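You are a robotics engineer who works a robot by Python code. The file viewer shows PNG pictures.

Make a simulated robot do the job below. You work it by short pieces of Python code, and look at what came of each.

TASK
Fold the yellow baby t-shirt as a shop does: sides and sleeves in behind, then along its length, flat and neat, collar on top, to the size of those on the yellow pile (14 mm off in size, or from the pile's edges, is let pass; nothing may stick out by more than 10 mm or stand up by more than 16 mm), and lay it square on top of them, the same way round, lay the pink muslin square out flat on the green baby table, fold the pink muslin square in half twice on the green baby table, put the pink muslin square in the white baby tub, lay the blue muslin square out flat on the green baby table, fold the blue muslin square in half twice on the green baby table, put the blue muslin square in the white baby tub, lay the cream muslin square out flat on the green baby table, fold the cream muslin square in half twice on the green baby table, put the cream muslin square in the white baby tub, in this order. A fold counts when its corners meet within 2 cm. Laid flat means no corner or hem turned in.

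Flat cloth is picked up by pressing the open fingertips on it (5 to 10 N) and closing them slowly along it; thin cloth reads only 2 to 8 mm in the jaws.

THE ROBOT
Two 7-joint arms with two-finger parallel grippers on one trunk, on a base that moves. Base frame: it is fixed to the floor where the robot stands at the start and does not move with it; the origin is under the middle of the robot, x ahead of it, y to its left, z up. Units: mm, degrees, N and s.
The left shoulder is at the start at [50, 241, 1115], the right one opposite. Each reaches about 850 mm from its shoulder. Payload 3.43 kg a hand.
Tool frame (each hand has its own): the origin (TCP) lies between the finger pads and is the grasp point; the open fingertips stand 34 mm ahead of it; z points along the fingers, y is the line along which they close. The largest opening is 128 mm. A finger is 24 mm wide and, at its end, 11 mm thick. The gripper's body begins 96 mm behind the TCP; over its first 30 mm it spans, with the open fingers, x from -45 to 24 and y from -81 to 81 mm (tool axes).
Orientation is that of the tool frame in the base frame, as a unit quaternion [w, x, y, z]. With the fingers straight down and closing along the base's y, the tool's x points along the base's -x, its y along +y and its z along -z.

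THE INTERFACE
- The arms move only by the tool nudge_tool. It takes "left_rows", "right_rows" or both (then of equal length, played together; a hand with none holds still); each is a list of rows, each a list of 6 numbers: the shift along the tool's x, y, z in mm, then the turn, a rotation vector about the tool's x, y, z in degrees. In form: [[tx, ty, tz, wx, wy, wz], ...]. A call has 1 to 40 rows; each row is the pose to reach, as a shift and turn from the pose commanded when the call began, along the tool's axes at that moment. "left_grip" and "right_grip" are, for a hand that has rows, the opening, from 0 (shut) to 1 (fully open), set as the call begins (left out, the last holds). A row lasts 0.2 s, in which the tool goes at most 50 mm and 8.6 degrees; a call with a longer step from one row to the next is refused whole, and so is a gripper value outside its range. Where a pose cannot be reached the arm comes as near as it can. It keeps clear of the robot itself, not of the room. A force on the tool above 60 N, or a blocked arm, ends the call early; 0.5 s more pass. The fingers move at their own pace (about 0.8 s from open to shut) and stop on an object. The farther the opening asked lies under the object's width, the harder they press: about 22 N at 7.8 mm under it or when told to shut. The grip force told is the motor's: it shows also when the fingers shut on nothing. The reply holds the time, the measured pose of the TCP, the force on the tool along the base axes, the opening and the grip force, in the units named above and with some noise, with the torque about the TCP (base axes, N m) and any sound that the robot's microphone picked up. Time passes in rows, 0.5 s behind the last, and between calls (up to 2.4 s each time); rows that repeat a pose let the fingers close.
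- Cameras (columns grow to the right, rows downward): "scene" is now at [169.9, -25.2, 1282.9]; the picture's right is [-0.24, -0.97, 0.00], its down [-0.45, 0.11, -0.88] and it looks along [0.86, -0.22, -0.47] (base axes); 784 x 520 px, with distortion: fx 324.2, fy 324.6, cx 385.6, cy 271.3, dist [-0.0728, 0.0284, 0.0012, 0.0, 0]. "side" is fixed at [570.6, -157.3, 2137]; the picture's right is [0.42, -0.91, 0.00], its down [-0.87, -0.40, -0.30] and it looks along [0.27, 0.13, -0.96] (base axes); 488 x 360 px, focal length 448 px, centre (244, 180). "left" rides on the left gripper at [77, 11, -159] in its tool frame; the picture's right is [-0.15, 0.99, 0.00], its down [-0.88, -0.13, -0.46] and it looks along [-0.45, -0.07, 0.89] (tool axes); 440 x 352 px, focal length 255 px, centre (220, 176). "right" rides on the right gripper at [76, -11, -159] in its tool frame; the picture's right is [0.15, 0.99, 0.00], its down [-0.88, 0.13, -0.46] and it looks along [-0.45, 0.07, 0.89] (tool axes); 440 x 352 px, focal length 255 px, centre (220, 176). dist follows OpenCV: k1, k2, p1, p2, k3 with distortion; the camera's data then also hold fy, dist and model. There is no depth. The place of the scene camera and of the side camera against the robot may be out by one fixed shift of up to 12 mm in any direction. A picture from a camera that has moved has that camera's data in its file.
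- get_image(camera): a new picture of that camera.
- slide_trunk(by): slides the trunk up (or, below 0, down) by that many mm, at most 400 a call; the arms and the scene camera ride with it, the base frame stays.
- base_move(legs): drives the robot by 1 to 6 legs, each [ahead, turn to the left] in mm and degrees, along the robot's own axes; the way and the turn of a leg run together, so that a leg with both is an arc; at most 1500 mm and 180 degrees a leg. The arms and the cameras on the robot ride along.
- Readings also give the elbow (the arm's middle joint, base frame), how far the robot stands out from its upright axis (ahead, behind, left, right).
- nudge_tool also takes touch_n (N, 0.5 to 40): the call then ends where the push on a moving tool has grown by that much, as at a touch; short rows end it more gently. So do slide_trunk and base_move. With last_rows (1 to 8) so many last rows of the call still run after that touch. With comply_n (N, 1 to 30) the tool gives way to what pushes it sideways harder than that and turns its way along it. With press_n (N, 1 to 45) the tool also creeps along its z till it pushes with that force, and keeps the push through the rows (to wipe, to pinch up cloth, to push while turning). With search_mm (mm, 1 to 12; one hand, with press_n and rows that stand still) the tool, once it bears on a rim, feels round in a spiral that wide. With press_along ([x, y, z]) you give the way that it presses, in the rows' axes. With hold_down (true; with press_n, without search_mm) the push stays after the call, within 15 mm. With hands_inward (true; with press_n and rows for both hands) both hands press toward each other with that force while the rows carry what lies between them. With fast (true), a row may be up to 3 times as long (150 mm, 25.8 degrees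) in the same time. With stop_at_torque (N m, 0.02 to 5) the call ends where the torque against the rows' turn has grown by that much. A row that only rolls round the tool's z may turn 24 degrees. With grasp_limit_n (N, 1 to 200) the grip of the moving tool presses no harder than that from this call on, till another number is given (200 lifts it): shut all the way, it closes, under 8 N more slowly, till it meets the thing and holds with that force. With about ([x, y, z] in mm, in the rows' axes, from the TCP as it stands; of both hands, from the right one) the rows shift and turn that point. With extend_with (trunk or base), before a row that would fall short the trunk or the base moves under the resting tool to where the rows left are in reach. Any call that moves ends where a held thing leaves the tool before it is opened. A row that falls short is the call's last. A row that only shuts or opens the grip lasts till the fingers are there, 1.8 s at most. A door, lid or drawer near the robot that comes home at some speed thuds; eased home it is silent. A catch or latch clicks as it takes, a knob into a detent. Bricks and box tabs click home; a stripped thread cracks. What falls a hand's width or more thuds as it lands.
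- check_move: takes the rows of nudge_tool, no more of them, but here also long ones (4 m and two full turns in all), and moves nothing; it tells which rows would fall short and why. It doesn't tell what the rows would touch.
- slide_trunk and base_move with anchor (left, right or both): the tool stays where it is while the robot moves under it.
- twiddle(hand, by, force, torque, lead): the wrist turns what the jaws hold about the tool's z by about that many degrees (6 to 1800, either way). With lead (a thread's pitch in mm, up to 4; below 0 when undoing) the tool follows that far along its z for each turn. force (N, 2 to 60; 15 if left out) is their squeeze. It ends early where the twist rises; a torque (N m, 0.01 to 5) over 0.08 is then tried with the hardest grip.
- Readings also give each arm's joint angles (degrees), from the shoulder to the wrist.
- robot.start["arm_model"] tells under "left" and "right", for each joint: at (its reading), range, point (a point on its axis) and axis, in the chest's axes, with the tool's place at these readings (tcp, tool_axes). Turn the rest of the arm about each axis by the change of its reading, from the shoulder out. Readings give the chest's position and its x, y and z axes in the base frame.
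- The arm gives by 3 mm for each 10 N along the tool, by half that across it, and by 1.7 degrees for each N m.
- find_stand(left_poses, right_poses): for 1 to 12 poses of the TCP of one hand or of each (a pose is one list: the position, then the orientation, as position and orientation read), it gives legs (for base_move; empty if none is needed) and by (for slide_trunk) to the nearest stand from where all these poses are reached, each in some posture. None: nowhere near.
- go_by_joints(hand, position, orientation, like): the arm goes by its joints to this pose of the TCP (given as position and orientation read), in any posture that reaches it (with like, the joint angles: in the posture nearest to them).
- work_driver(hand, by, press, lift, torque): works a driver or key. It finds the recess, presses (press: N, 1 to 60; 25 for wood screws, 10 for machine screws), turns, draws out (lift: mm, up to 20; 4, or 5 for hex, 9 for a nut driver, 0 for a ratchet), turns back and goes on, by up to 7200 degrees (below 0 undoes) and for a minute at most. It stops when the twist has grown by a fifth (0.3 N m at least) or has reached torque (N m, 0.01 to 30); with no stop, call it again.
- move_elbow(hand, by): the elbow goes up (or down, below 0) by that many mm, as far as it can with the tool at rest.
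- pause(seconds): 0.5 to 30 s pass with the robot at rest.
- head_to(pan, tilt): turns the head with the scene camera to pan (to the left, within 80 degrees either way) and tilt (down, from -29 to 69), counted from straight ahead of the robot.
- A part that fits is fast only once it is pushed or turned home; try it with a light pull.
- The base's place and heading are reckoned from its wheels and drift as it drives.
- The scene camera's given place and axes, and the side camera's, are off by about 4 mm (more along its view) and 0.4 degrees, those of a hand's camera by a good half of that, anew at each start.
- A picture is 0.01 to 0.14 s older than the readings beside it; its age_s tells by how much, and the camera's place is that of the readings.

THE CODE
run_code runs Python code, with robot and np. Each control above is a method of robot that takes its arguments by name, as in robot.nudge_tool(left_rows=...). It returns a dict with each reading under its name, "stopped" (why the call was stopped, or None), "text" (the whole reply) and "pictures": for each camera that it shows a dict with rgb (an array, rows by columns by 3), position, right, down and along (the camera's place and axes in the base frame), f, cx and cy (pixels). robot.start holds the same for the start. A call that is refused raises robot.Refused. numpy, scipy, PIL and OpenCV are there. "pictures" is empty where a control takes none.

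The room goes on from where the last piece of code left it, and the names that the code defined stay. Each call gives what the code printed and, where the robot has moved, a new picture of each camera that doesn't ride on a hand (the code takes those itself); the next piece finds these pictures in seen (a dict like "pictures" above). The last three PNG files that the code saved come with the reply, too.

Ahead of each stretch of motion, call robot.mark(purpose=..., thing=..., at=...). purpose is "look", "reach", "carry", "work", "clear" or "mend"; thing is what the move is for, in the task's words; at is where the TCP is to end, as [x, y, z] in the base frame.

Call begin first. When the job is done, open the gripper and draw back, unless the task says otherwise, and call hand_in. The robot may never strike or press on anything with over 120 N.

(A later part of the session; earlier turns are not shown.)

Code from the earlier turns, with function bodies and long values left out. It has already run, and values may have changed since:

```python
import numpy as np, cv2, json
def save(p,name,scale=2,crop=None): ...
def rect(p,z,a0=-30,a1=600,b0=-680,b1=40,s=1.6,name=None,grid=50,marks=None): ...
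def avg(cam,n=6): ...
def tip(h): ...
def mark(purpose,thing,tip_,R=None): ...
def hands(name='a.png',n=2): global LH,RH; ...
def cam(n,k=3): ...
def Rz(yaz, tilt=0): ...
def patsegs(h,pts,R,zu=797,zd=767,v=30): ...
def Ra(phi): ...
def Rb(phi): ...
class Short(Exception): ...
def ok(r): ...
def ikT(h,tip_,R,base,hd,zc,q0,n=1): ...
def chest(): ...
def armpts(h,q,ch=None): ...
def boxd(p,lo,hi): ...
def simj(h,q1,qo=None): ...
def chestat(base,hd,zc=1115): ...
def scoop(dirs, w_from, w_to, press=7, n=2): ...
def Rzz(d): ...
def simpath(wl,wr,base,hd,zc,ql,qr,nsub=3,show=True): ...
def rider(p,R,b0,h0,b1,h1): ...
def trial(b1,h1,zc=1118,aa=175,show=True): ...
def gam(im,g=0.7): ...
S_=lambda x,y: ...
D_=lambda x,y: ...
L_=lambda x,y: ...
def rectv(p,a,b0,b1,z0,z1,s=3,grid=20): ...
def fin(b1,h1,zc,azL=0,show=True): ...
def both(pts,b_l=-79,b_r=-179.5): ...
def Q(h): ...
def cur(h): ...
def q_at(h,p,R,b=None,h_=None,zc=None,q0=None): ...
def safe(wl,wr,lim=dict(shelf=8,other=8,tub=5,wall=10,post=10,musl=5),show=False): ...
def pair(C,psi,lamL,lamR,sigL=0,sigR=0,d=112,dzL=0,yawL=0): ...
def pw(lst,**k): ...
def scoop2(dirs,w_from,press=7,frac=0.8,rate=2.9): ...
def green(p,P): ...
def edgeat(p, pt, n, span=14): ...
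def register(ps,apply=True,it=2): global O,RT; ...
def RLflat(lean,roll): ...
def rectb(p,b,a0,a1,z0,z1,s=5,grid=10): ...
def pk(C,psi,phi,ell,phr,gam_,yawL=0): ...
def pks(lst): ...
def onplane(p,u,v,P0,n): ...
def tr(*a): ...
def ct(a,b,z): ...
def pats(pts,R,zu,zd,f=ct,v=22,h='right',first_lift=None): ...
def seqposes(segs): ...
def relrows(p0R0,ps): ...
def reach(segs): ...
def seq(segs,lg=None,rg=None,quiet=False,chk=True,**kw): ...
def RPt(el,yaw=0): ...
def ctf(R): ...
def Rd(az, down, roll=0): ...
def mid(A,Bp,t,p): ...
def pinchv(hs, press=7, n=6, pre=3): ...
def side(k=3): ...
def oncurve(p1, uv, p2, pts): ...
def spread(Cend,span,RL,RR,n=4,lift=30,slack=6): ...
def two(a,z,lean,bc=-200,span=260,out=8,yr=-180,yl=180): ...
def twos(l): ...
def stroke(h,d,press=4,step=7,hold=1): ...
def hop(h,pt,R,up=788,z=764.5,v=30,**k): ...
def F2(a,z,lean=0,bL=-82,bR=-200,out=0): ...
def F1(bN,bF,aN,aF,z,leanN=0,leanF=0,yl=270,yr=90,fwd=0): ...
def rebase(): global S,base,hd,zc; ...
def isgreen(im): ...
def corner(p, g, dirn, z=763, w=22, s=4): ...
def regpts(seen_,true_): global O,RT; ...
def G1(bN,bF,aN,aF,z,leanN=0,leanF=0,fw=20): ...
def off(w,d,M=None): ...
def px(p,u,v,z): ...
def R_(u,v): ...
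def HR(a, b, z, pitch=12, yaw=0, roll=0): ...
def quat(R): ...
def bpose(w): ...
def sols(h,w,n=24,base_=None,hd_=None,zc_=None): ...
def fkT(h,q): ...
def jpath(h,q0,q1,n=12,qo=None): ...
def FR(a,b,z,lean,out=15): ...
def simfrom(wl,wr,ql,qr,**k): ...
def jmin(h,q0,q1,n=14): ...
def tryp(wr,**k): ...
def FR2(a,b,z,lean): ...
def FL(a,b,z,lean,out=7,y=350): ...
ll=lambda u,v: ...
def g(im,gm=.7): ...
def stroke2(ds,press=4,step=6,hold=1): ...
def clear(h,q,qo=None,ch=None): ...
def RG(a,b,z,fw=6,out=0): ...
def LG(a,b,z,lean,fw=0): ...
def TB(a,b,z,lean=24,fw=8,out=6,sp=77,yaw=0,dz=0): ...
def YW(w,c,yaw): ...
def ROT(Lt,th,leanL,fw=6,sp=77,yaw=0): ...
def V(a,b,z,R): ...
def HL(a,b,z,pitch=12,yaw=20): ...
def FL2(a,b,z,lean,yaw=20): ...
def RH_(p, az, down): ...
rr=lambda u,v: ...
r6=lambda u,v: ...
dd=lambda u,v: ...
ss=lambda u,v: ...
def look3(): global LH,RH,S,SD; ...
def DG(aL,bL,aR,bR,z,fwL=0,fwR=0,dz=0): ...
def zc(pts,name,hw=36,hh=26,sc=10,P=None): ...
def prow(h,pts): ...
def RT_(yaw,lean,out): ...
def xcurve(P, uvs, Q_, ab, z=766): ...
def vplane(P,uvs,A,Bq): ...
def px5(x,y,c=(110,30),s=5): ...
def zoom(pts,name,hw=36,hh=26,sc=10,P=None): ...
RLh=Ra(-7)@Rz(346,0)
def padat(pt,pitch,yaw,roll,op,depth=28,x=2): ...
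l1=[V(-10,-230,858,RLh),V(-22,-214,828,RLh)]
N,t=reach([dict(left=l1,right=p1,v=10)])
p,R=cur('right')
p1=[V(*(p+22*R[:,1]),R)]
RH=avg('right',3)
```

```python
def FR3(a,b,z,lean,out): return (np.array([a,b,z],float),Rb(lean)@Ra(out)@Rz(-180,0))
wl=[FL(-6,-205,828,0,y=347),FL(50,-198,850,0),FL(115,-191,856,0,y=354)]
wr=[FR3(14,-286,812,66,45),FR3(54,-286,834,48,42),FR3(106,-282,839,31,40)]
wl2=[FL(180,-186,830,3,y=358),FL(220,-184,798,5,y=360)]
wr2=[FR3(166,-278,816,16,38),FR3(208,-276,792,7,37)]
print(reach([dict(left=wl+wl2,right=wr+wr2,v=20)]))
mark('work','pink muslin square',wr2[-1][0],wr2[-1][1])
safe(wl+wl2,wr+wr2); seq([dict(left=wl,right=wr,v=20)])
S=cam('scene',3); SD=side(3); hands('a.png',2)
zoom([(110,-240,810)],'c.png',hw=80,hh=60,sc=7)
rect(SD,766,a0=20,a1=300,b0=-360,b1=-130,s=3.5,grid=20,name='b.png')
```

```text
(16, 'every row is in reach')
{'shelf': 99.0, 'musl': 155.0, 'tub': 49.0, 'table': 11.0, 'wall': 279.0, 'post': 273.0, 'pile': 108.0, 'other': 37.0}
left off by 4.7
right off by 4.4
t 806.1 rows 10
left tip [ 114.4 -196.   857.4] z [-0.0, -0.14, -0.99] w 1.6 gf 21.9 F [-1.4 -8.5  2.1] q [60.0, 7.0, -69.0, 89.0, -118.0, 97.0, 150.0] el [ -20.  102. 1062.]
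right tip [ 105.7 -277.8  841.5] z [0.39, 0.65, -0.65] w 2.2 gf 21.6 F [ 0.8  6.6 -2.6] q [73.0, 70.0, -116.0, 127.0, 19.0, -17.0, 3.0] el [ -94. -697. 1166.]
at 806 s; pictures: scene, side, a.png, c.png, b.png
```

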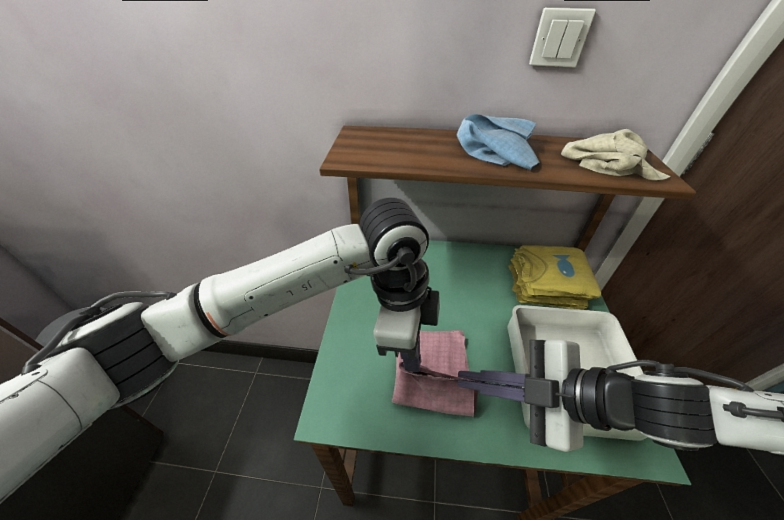

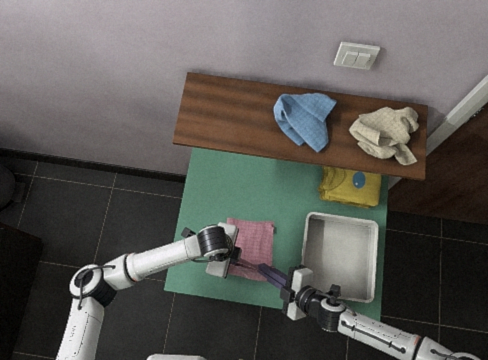

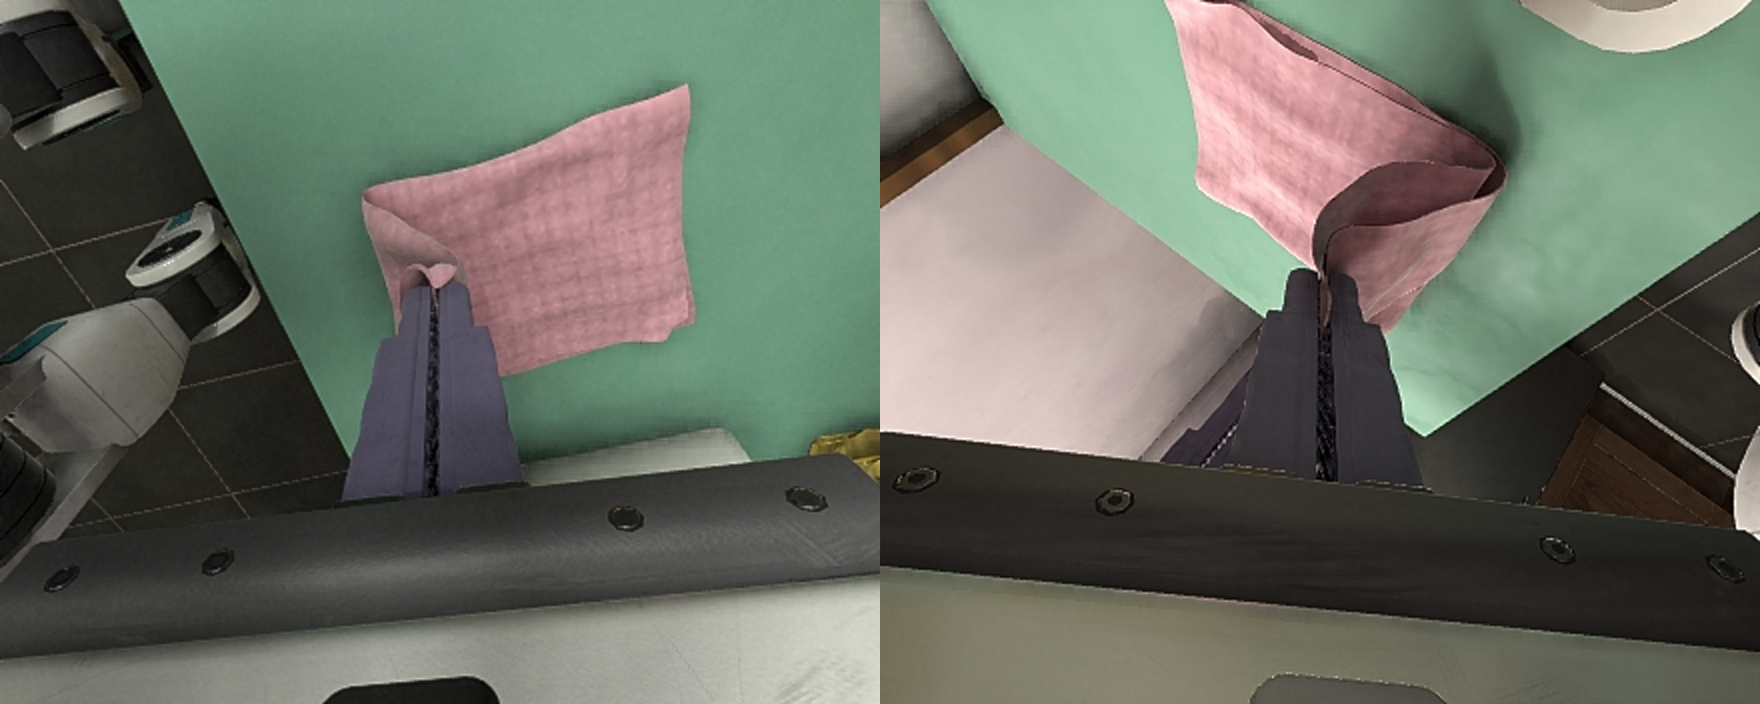

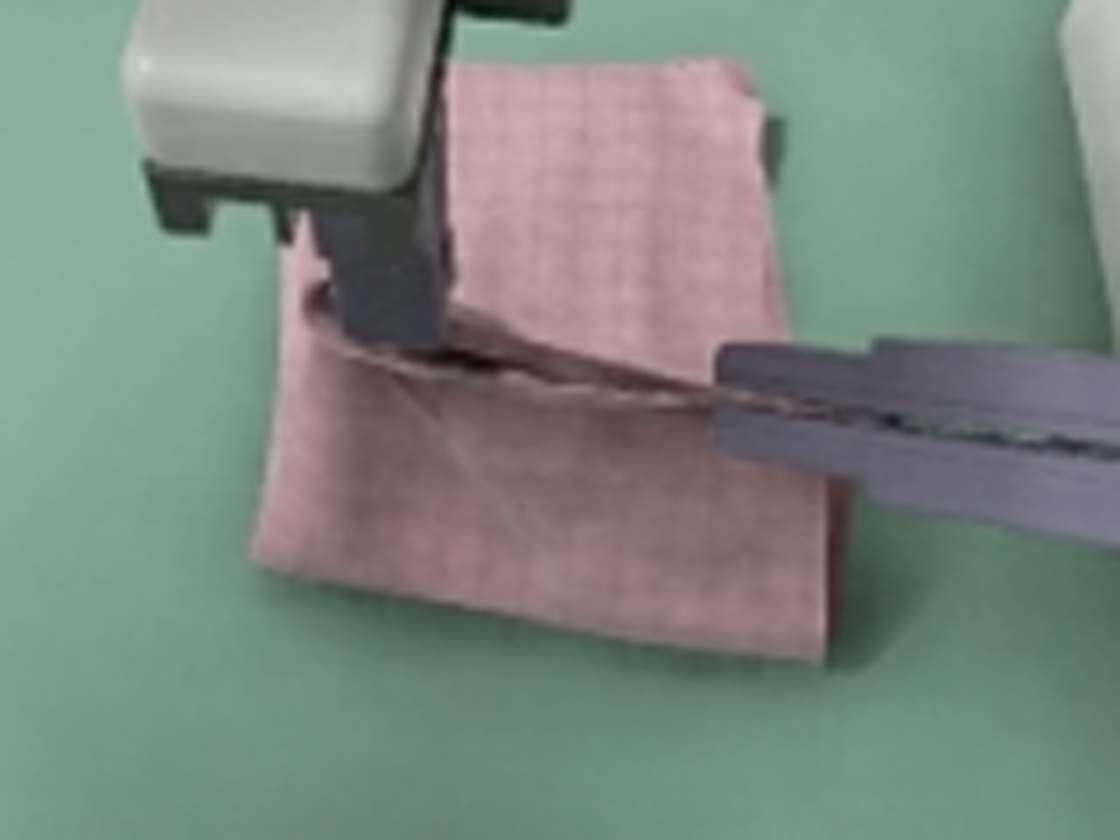

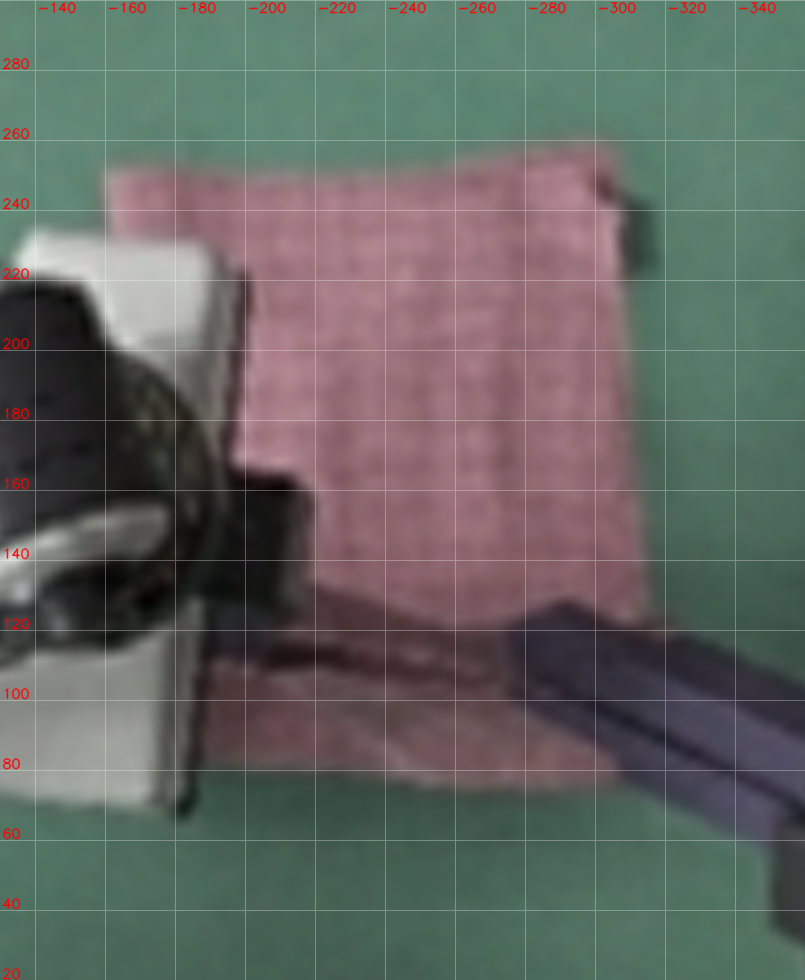

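```python
wl2=[FL(150,-196,847,2,y=356),FL(190,-193,824,4,y=358),FL(220,-190,796,5,y=360)]
wr2=[FR3(139,-273,832,23,39),FR3(180,-270,811,14,38),FR3(211,-268,789,7,37)]
mark('work','pink muslin square',wr2[-1][0],wr2[-1][1])
safe(wl2,wr2); seq([dict(left=wl2,right=wr2,v=16)])
S=cam('scene',3); SD=side(3); hands('a.png',2)
zoom([(190,-240,780)],'c.png',hw=80,hh=60,sc=7)
rect(SD,770,a0=60,a1=300,b0=-360,b1=-130,s=3.5,grid=20,name='b.png')
```

```text
{'shelf': 100.0, 'musl': 153.0, 'tub': 50.0, 'table': 17.0, 'wall': 279.0, 'post': 275.0, 'pile': 109.0, 'other': 56.0}
t 810.1 rows 10
left tip [ 220.9 -187.7  796.6] z [0.09, -0.12, -0.99] w 1.6 gf 22.0 F [-0.2 -5.2  2.9] q [62.0, -0.0, -71.0, 60.0, -123.0, 83.0, 139.0] el [ -12.   61. 1068.]
right tip [ 211.4 -269.9  788.1] z [0.1, 0.6, -0.79] w 2.2 gf 22.1 F [-0.6  5.3 -1.1] q [50.0, 47.0, -70.0, 87.0, 92.0, -51.0, -61.0] el [ -39. -621. 1070.]
at 810 s; pictures: scene, side, a.png, c.png, b.png
```

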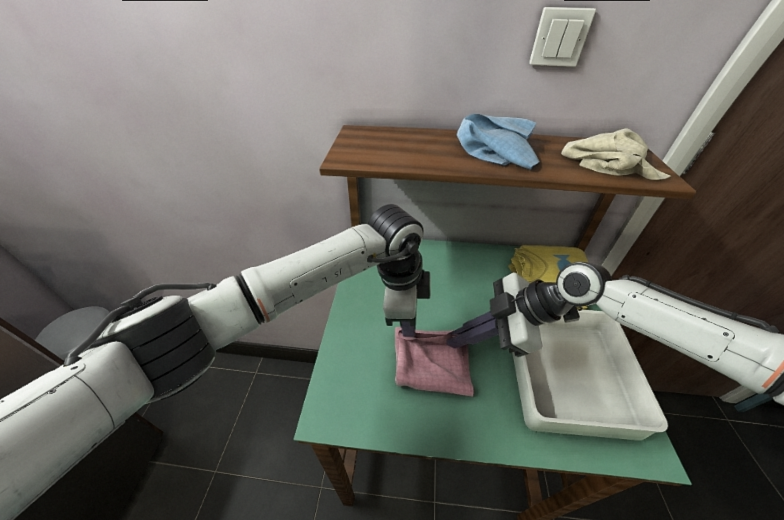

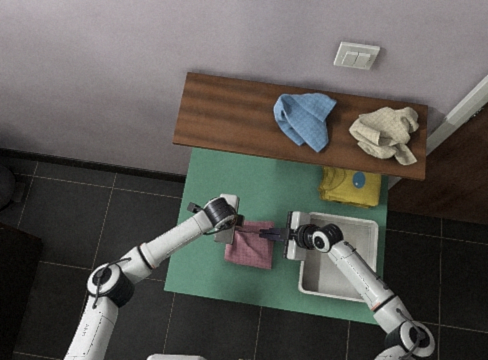

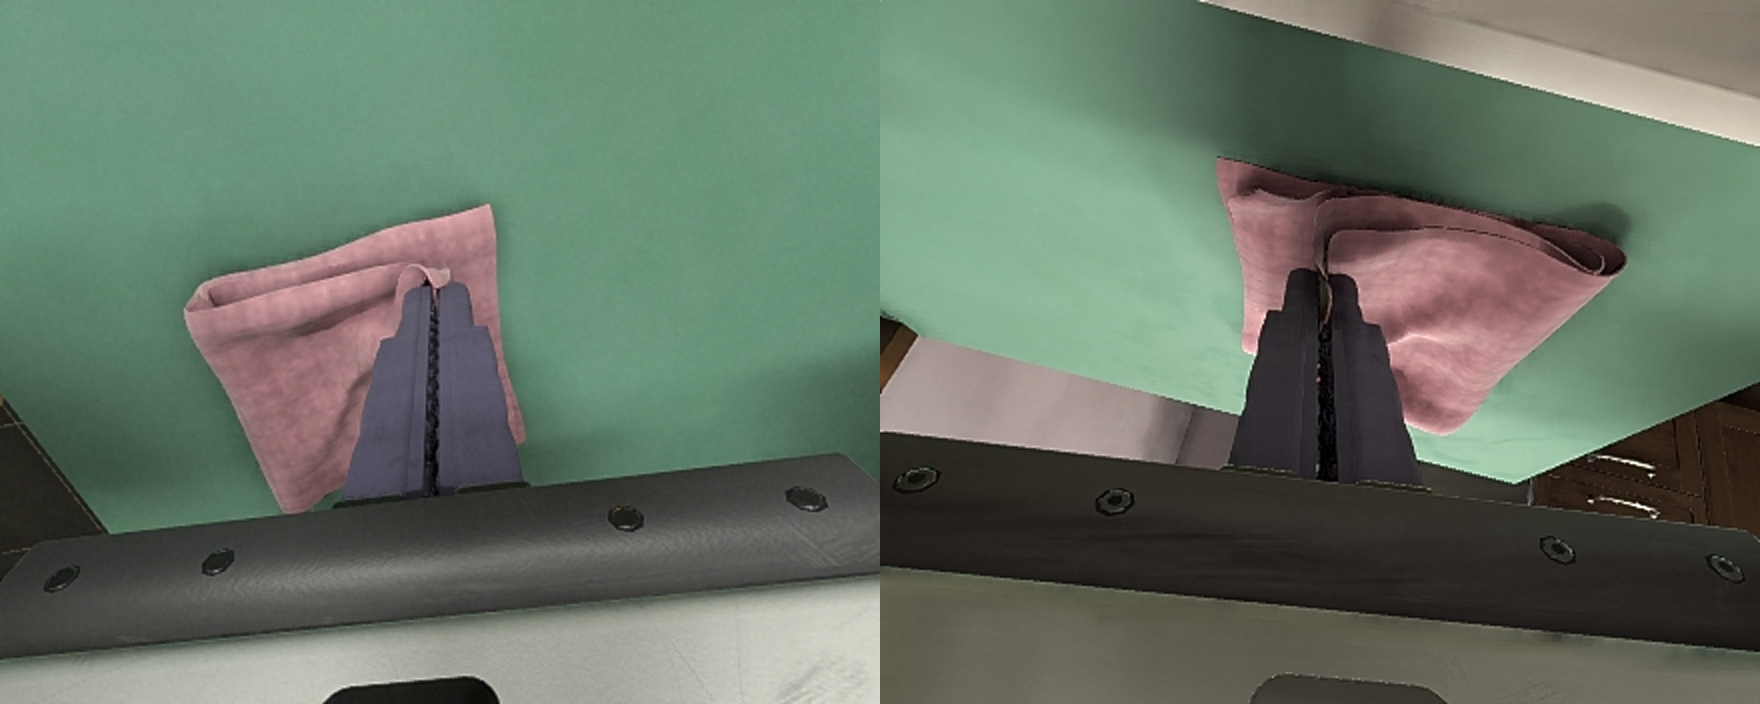

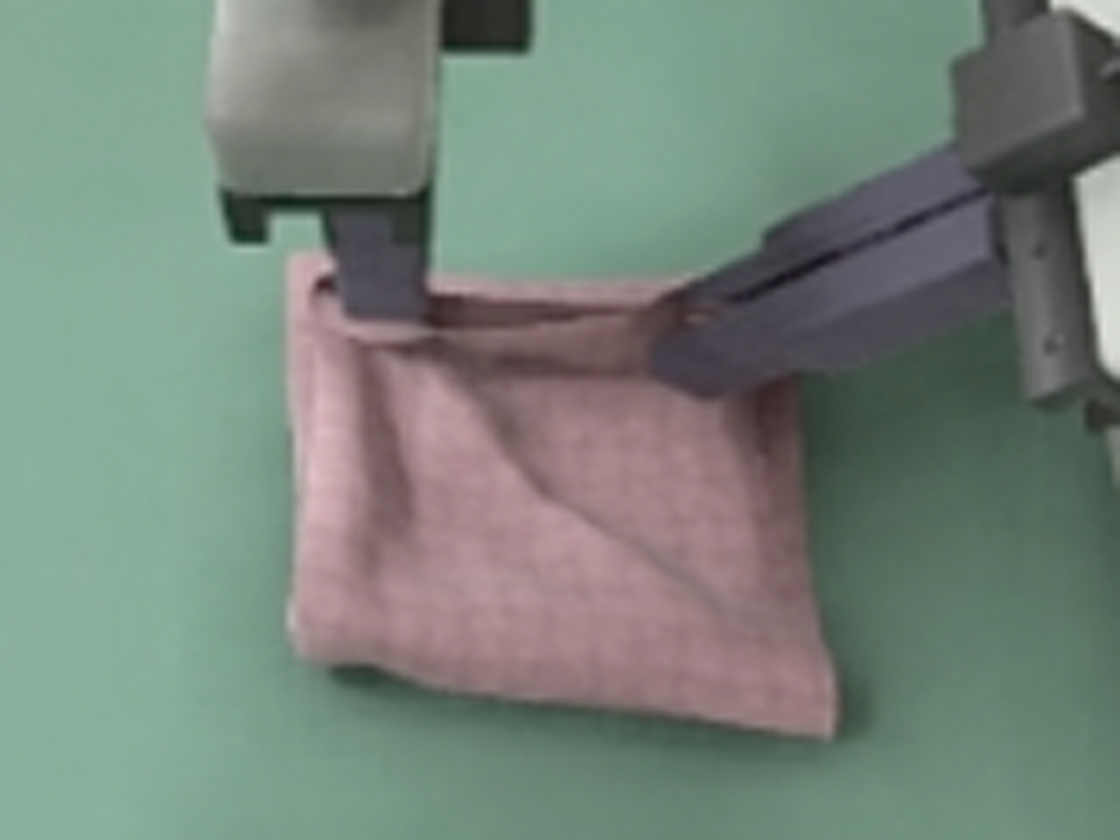

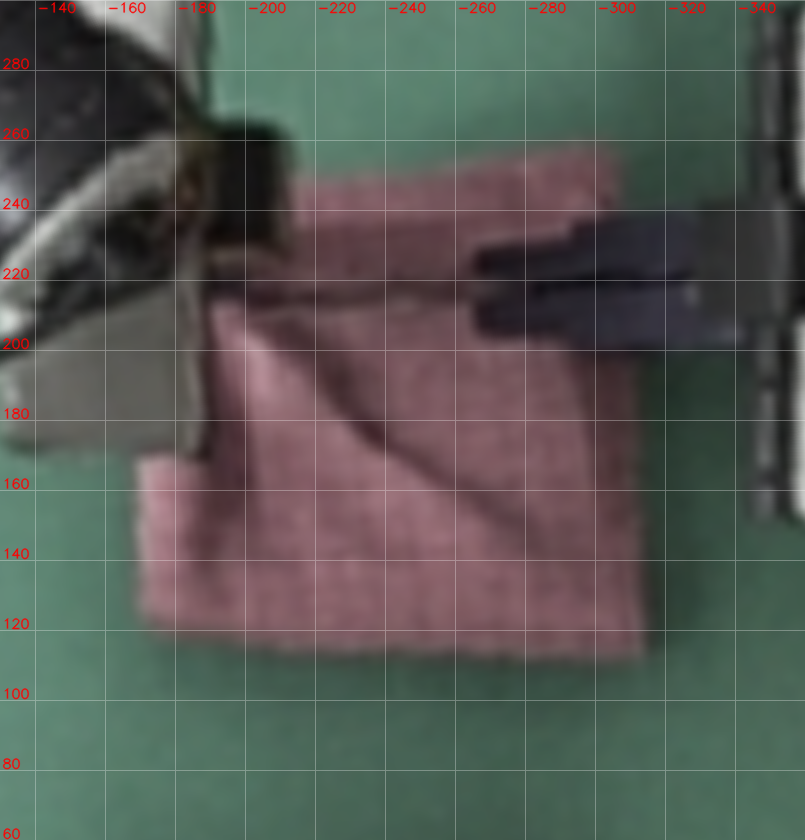

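```python
l0=[FL(221,-188,792,5,y=360)]; r0=[FR3(211,-270,786,7,37)]
l1=[FL(236,-187,790,5,y=360),FL(250,-184,796,6,y=360),FL(256,-170,845,8,y=360)]
r1=[FR3(228,-272,786,7,37),FR3(244,-278,792,7,36),FR3(250,-318,842,7,28)]
mark('clear','pink muslin square',r1[-1][0],r1[-1][1])
safe(l0+l1,r0+r1); seq([dict(left=l0,right=r0,v=1.6,ease=False),dict(left=l1,right=r1,v=11)],lg=18,rg=18)
S=cam('scene',4); SD=side(3); hands('a.png',2)
zoom([(190,-240,770)],'c.png',hw=70,hh=52,sc=8)
rect(SD,770,a0=80,a1=300,b0=-350,b1=-130,s=4,grid=20,name='b.png')
```

```text
{'shelf': 54.0, 'musl': 101.0, 'tub': 46.0, 'table': 14.0, 'wall': 250.0, 'post': 241.0, 'pile': 89.0, 'other': 61.0}
left off by 5.2
t 813.7 rows 15
left tip [ 256.6 -164.3  844.6] z [0.14, -0.1, -0.99] w 17.6 gf 0.1 F [-1.5  0.   1.8] q [67.0, 1.0, -69.0, 59.0, -122.0, 85.0, 136.0] el [   1.   69. 1096.]
right tip [ 250.2 -321.4  840. ] z [0.11, 0.46, -0.88] w 18.4 gf 0.1 F [ 0.1 -0.6 -0.5] q [60.0, 48.0, -69.0, 85.0, 89.0, -64.0, -56.0] el [ -21. -622. 1105.]
at 814 s; pictures: scene, side, a.png, c.png, b.png
```

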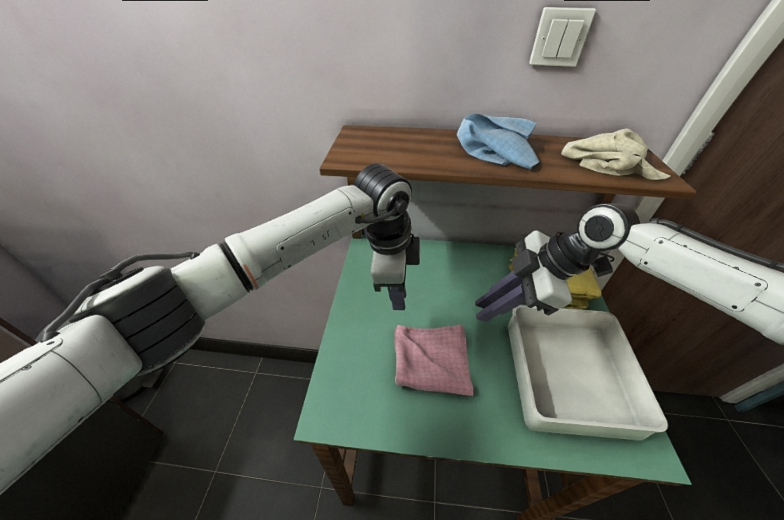

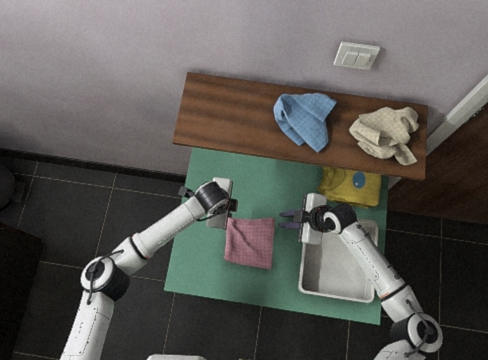

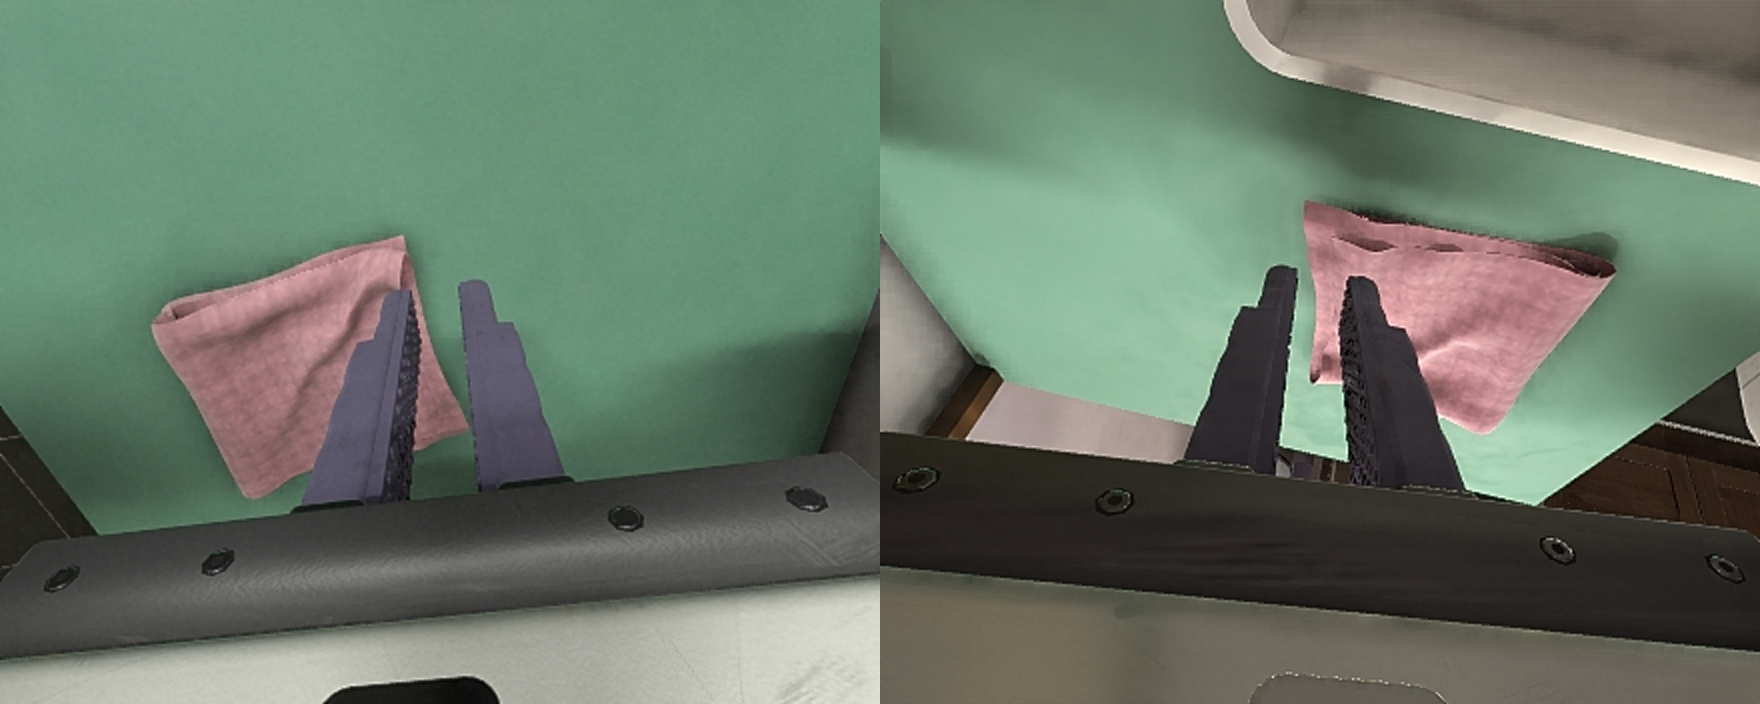

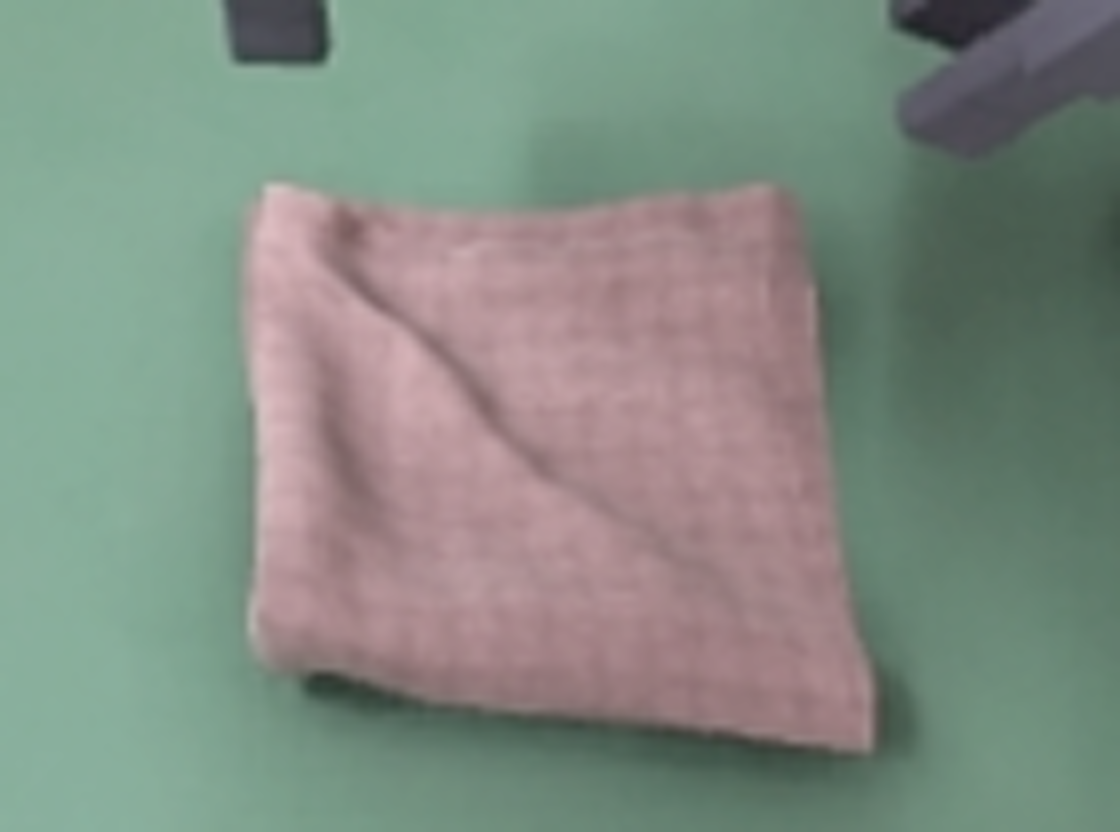

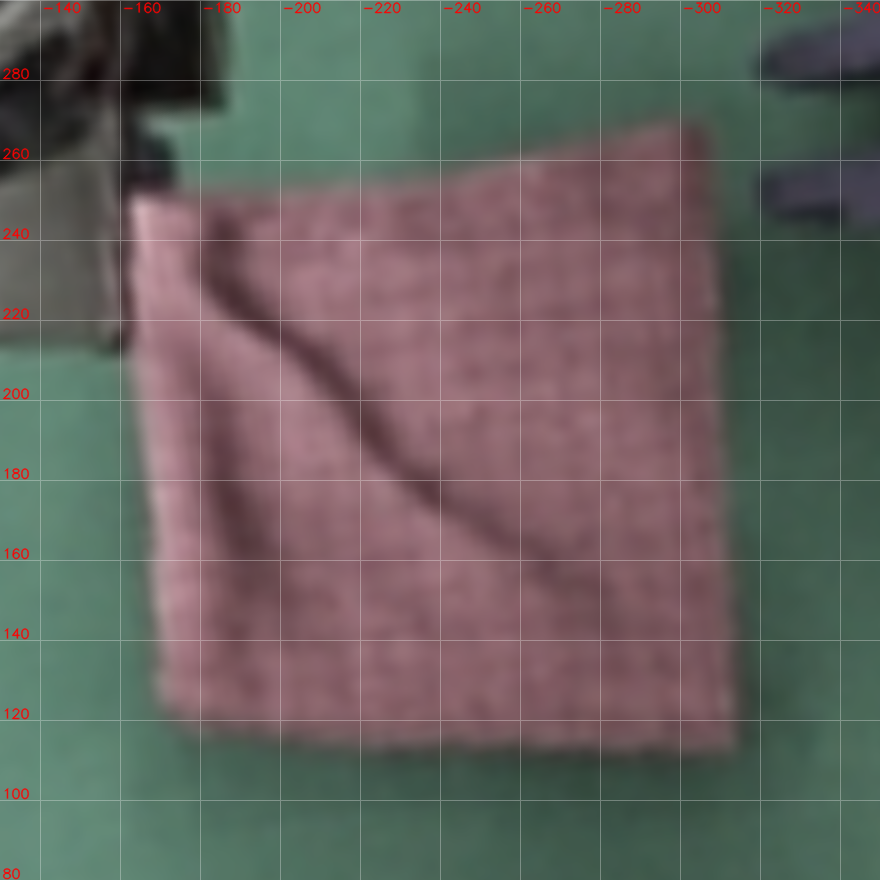

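```python
RH=avg('right',6); save(g(RH['rgb'],0.9),'a.png',9,(195,85,325,165))
rect(RH,772,a0=190,a1=290,b0=-330,b1=-230,s=8,grid=10,name='b.png')
LH=avg('left',4); save(g(LH['rgb'],0.9),'c.png',6,(60,100,260,260))
```

```text
at 814 s; pictures: a.png, b.png, c.png
```

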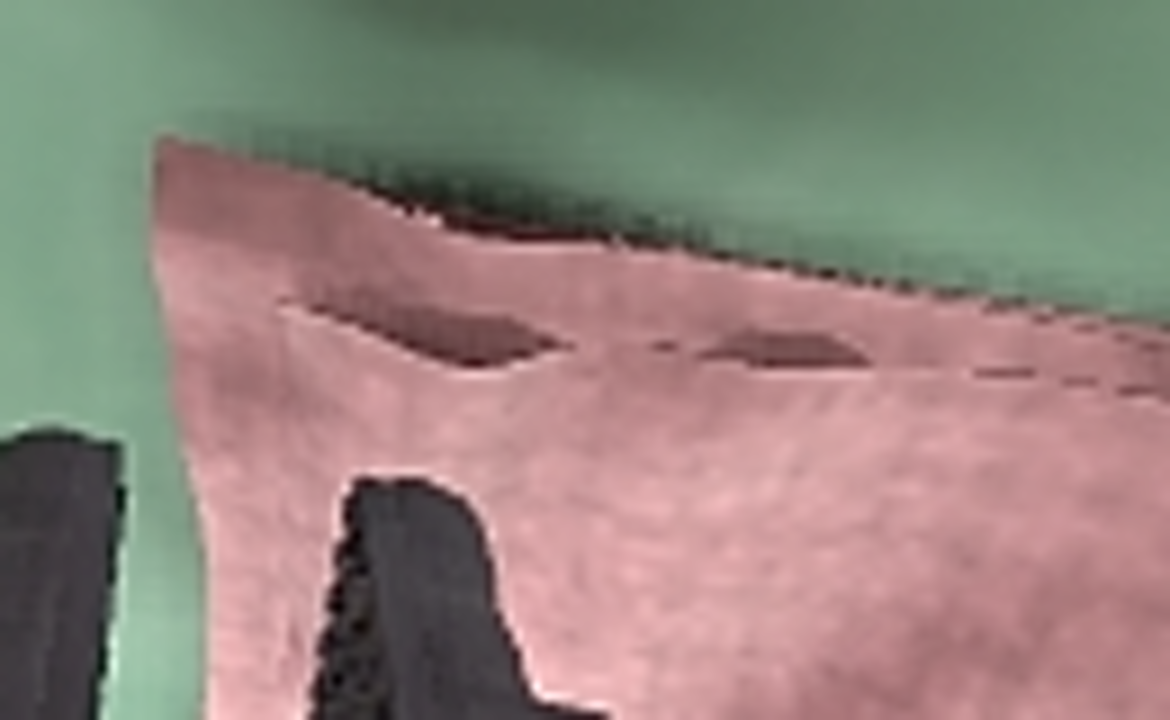

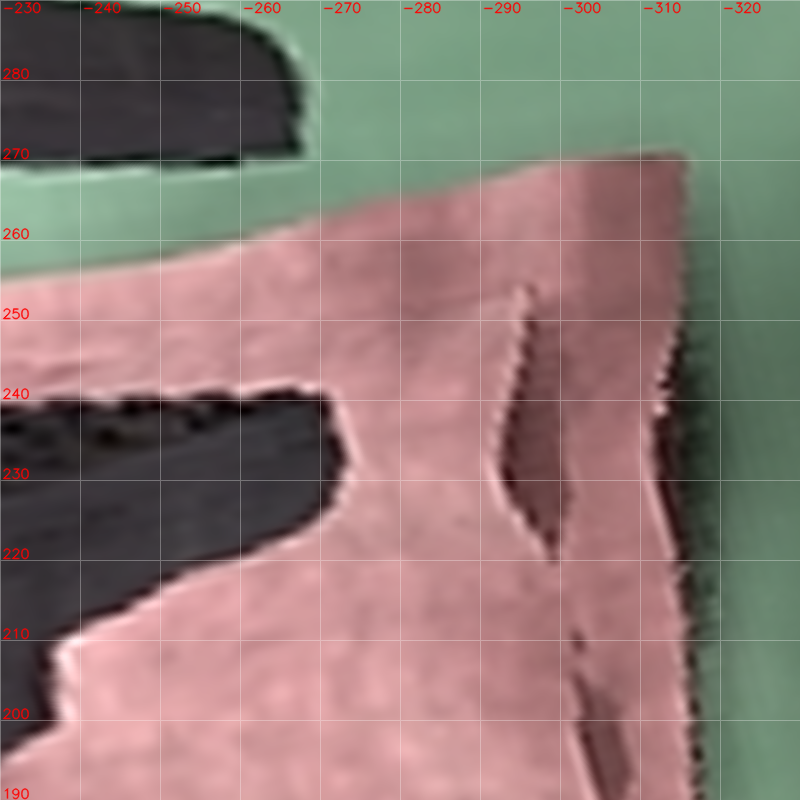

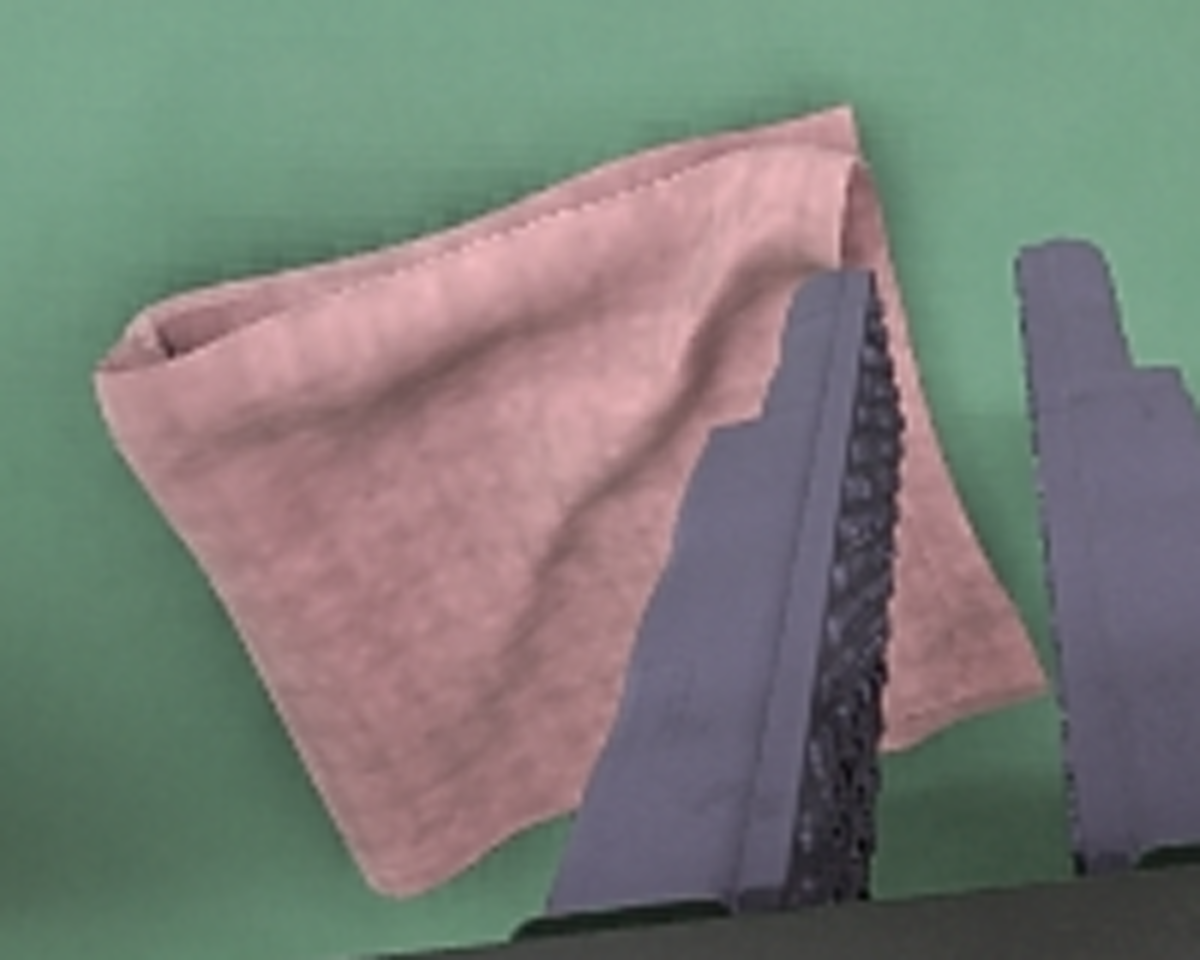

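```python
RR_=Rb(3)@Ra(4)@Rz(-180,0)
mark('work','pink muslin square',(260,-298,763),RR_)
wl=[V(220,-100,875,Rb(6)@Ra(-8)@Rz(335,0)),V(150,10,890,Rb(6)@Ra(-10)@Rz(300,0))]
wr=[V(268,-310,805,Rb(5)@Ra(14)@Rz(-180,0)),V(272,-303,766,RR_)]
safe(wl,wr); seq([dict(left=wl,right=wr,v=30)],rg=0,quiet=True)
stroke('right',(-13,5),press=4,step=3,hold=2)
p=tip('right')
wr=[V(p[0],p[1],790,RR_),V(236,-283,795,RR_)]
seq([dict(right=wr,v=20)],quiet=True)
RH=avg('right',4); S=cam('scene',3); SD=side(3)
rect(RH,768,a0=190,a1=290,b0=-330,b1=-230,s=8,grid=10,name='b.png')
zoom([(190,-240,770)],'c.png',hw=70,hh=52,sc=8)
```

```text
{'shelf': 43.0, 'musl': 82.0, 'tub': 60.0, 'table': 2.0, 'wall': 223.0, 'post': 239.0, 'pile': 113.0, 'other': 135.0}
t 818.3
right tip [ 261.  -297.6  761.9] z [0.06, 0.07, -1.0] w 0.0 gf 15.7 F [ 2.5 -1.5  4.9] q [66.0, 27.0, -83.0, 68.0, 72.0, -74.0, -42.0] el [  36. -520. 1095.]
at 820 s; pictures: scene, side, b.png, c.png
```

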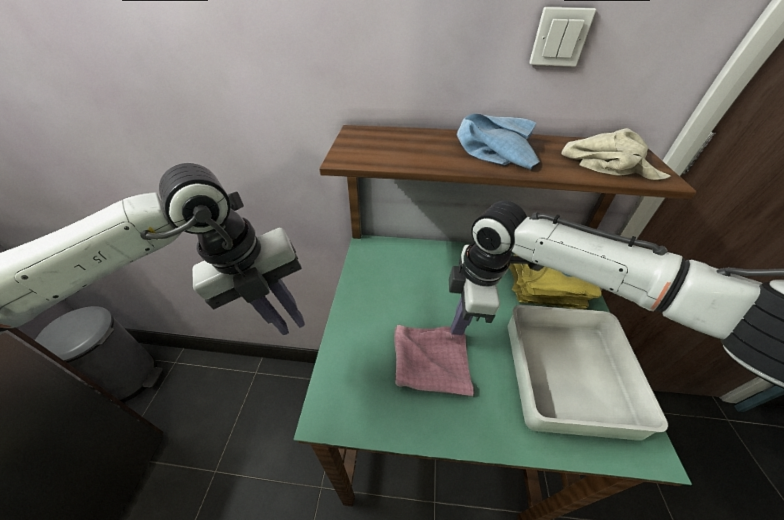

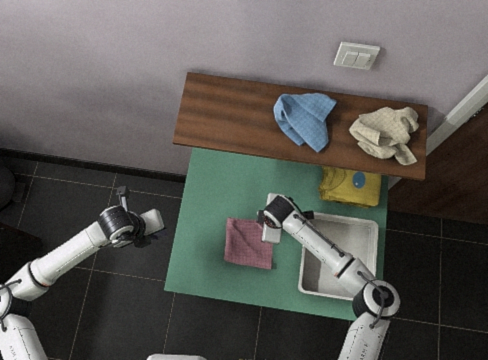

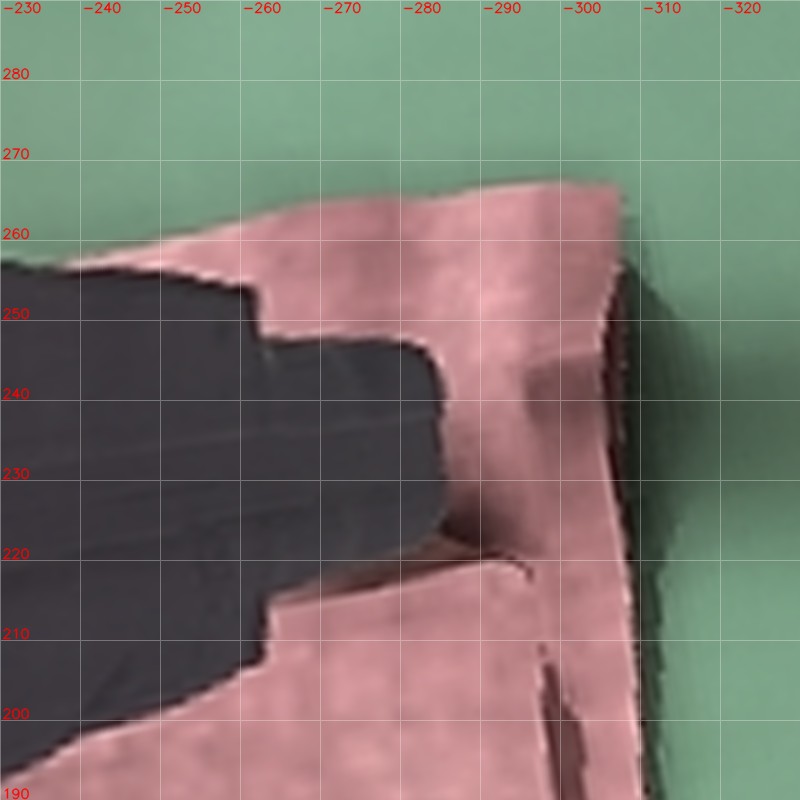

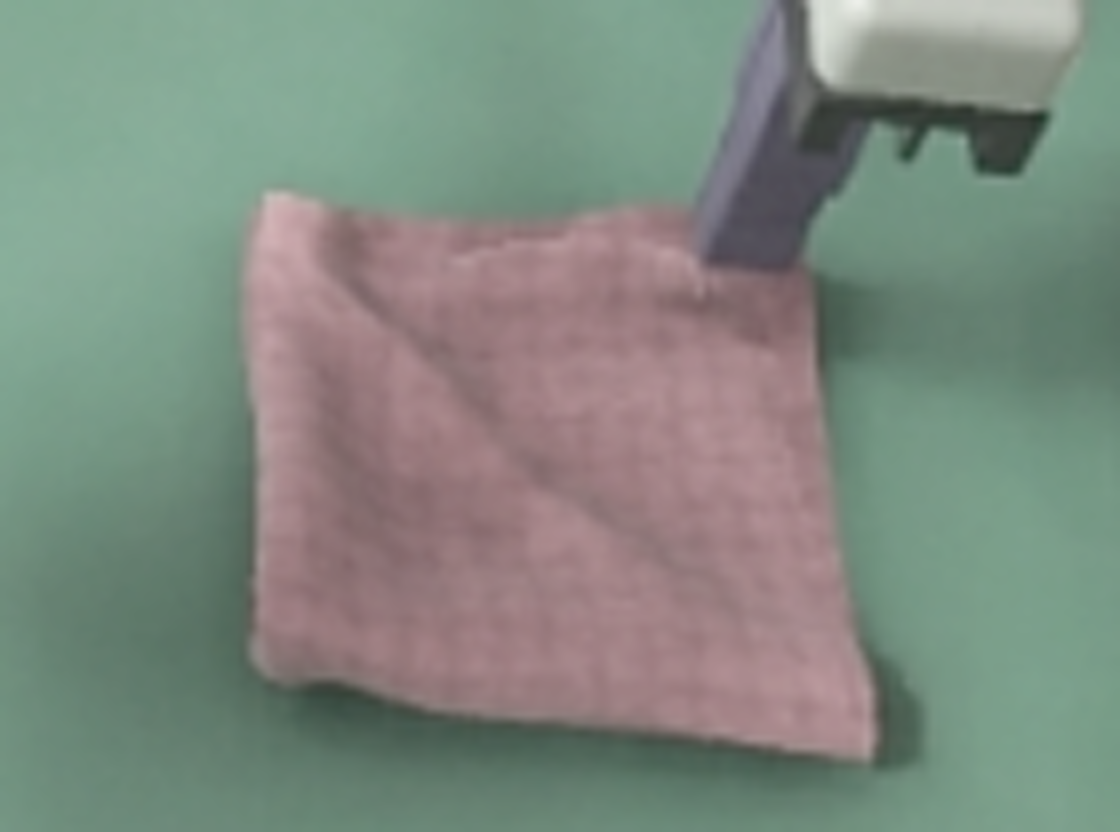

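```python
mark('mend','pink muslin square',(205,-262,790),RR_)
seq([dict(right=[V(222,-274,800,RR_),V(204,-262,792,RR_)],v=14)],quiet=True)
RH=avg('right',4); S=cam('scene',4)
rect(RH,772,a0=190,a1=290,b0=-330,b1=-230,s=8,grid=10,name='b.png')
zoom([(230,-275,770)],'c.png',hw=40,hh=30,sc=12)
```

```text
at 821 s; pictures: scene, side, b.png, c.png
```

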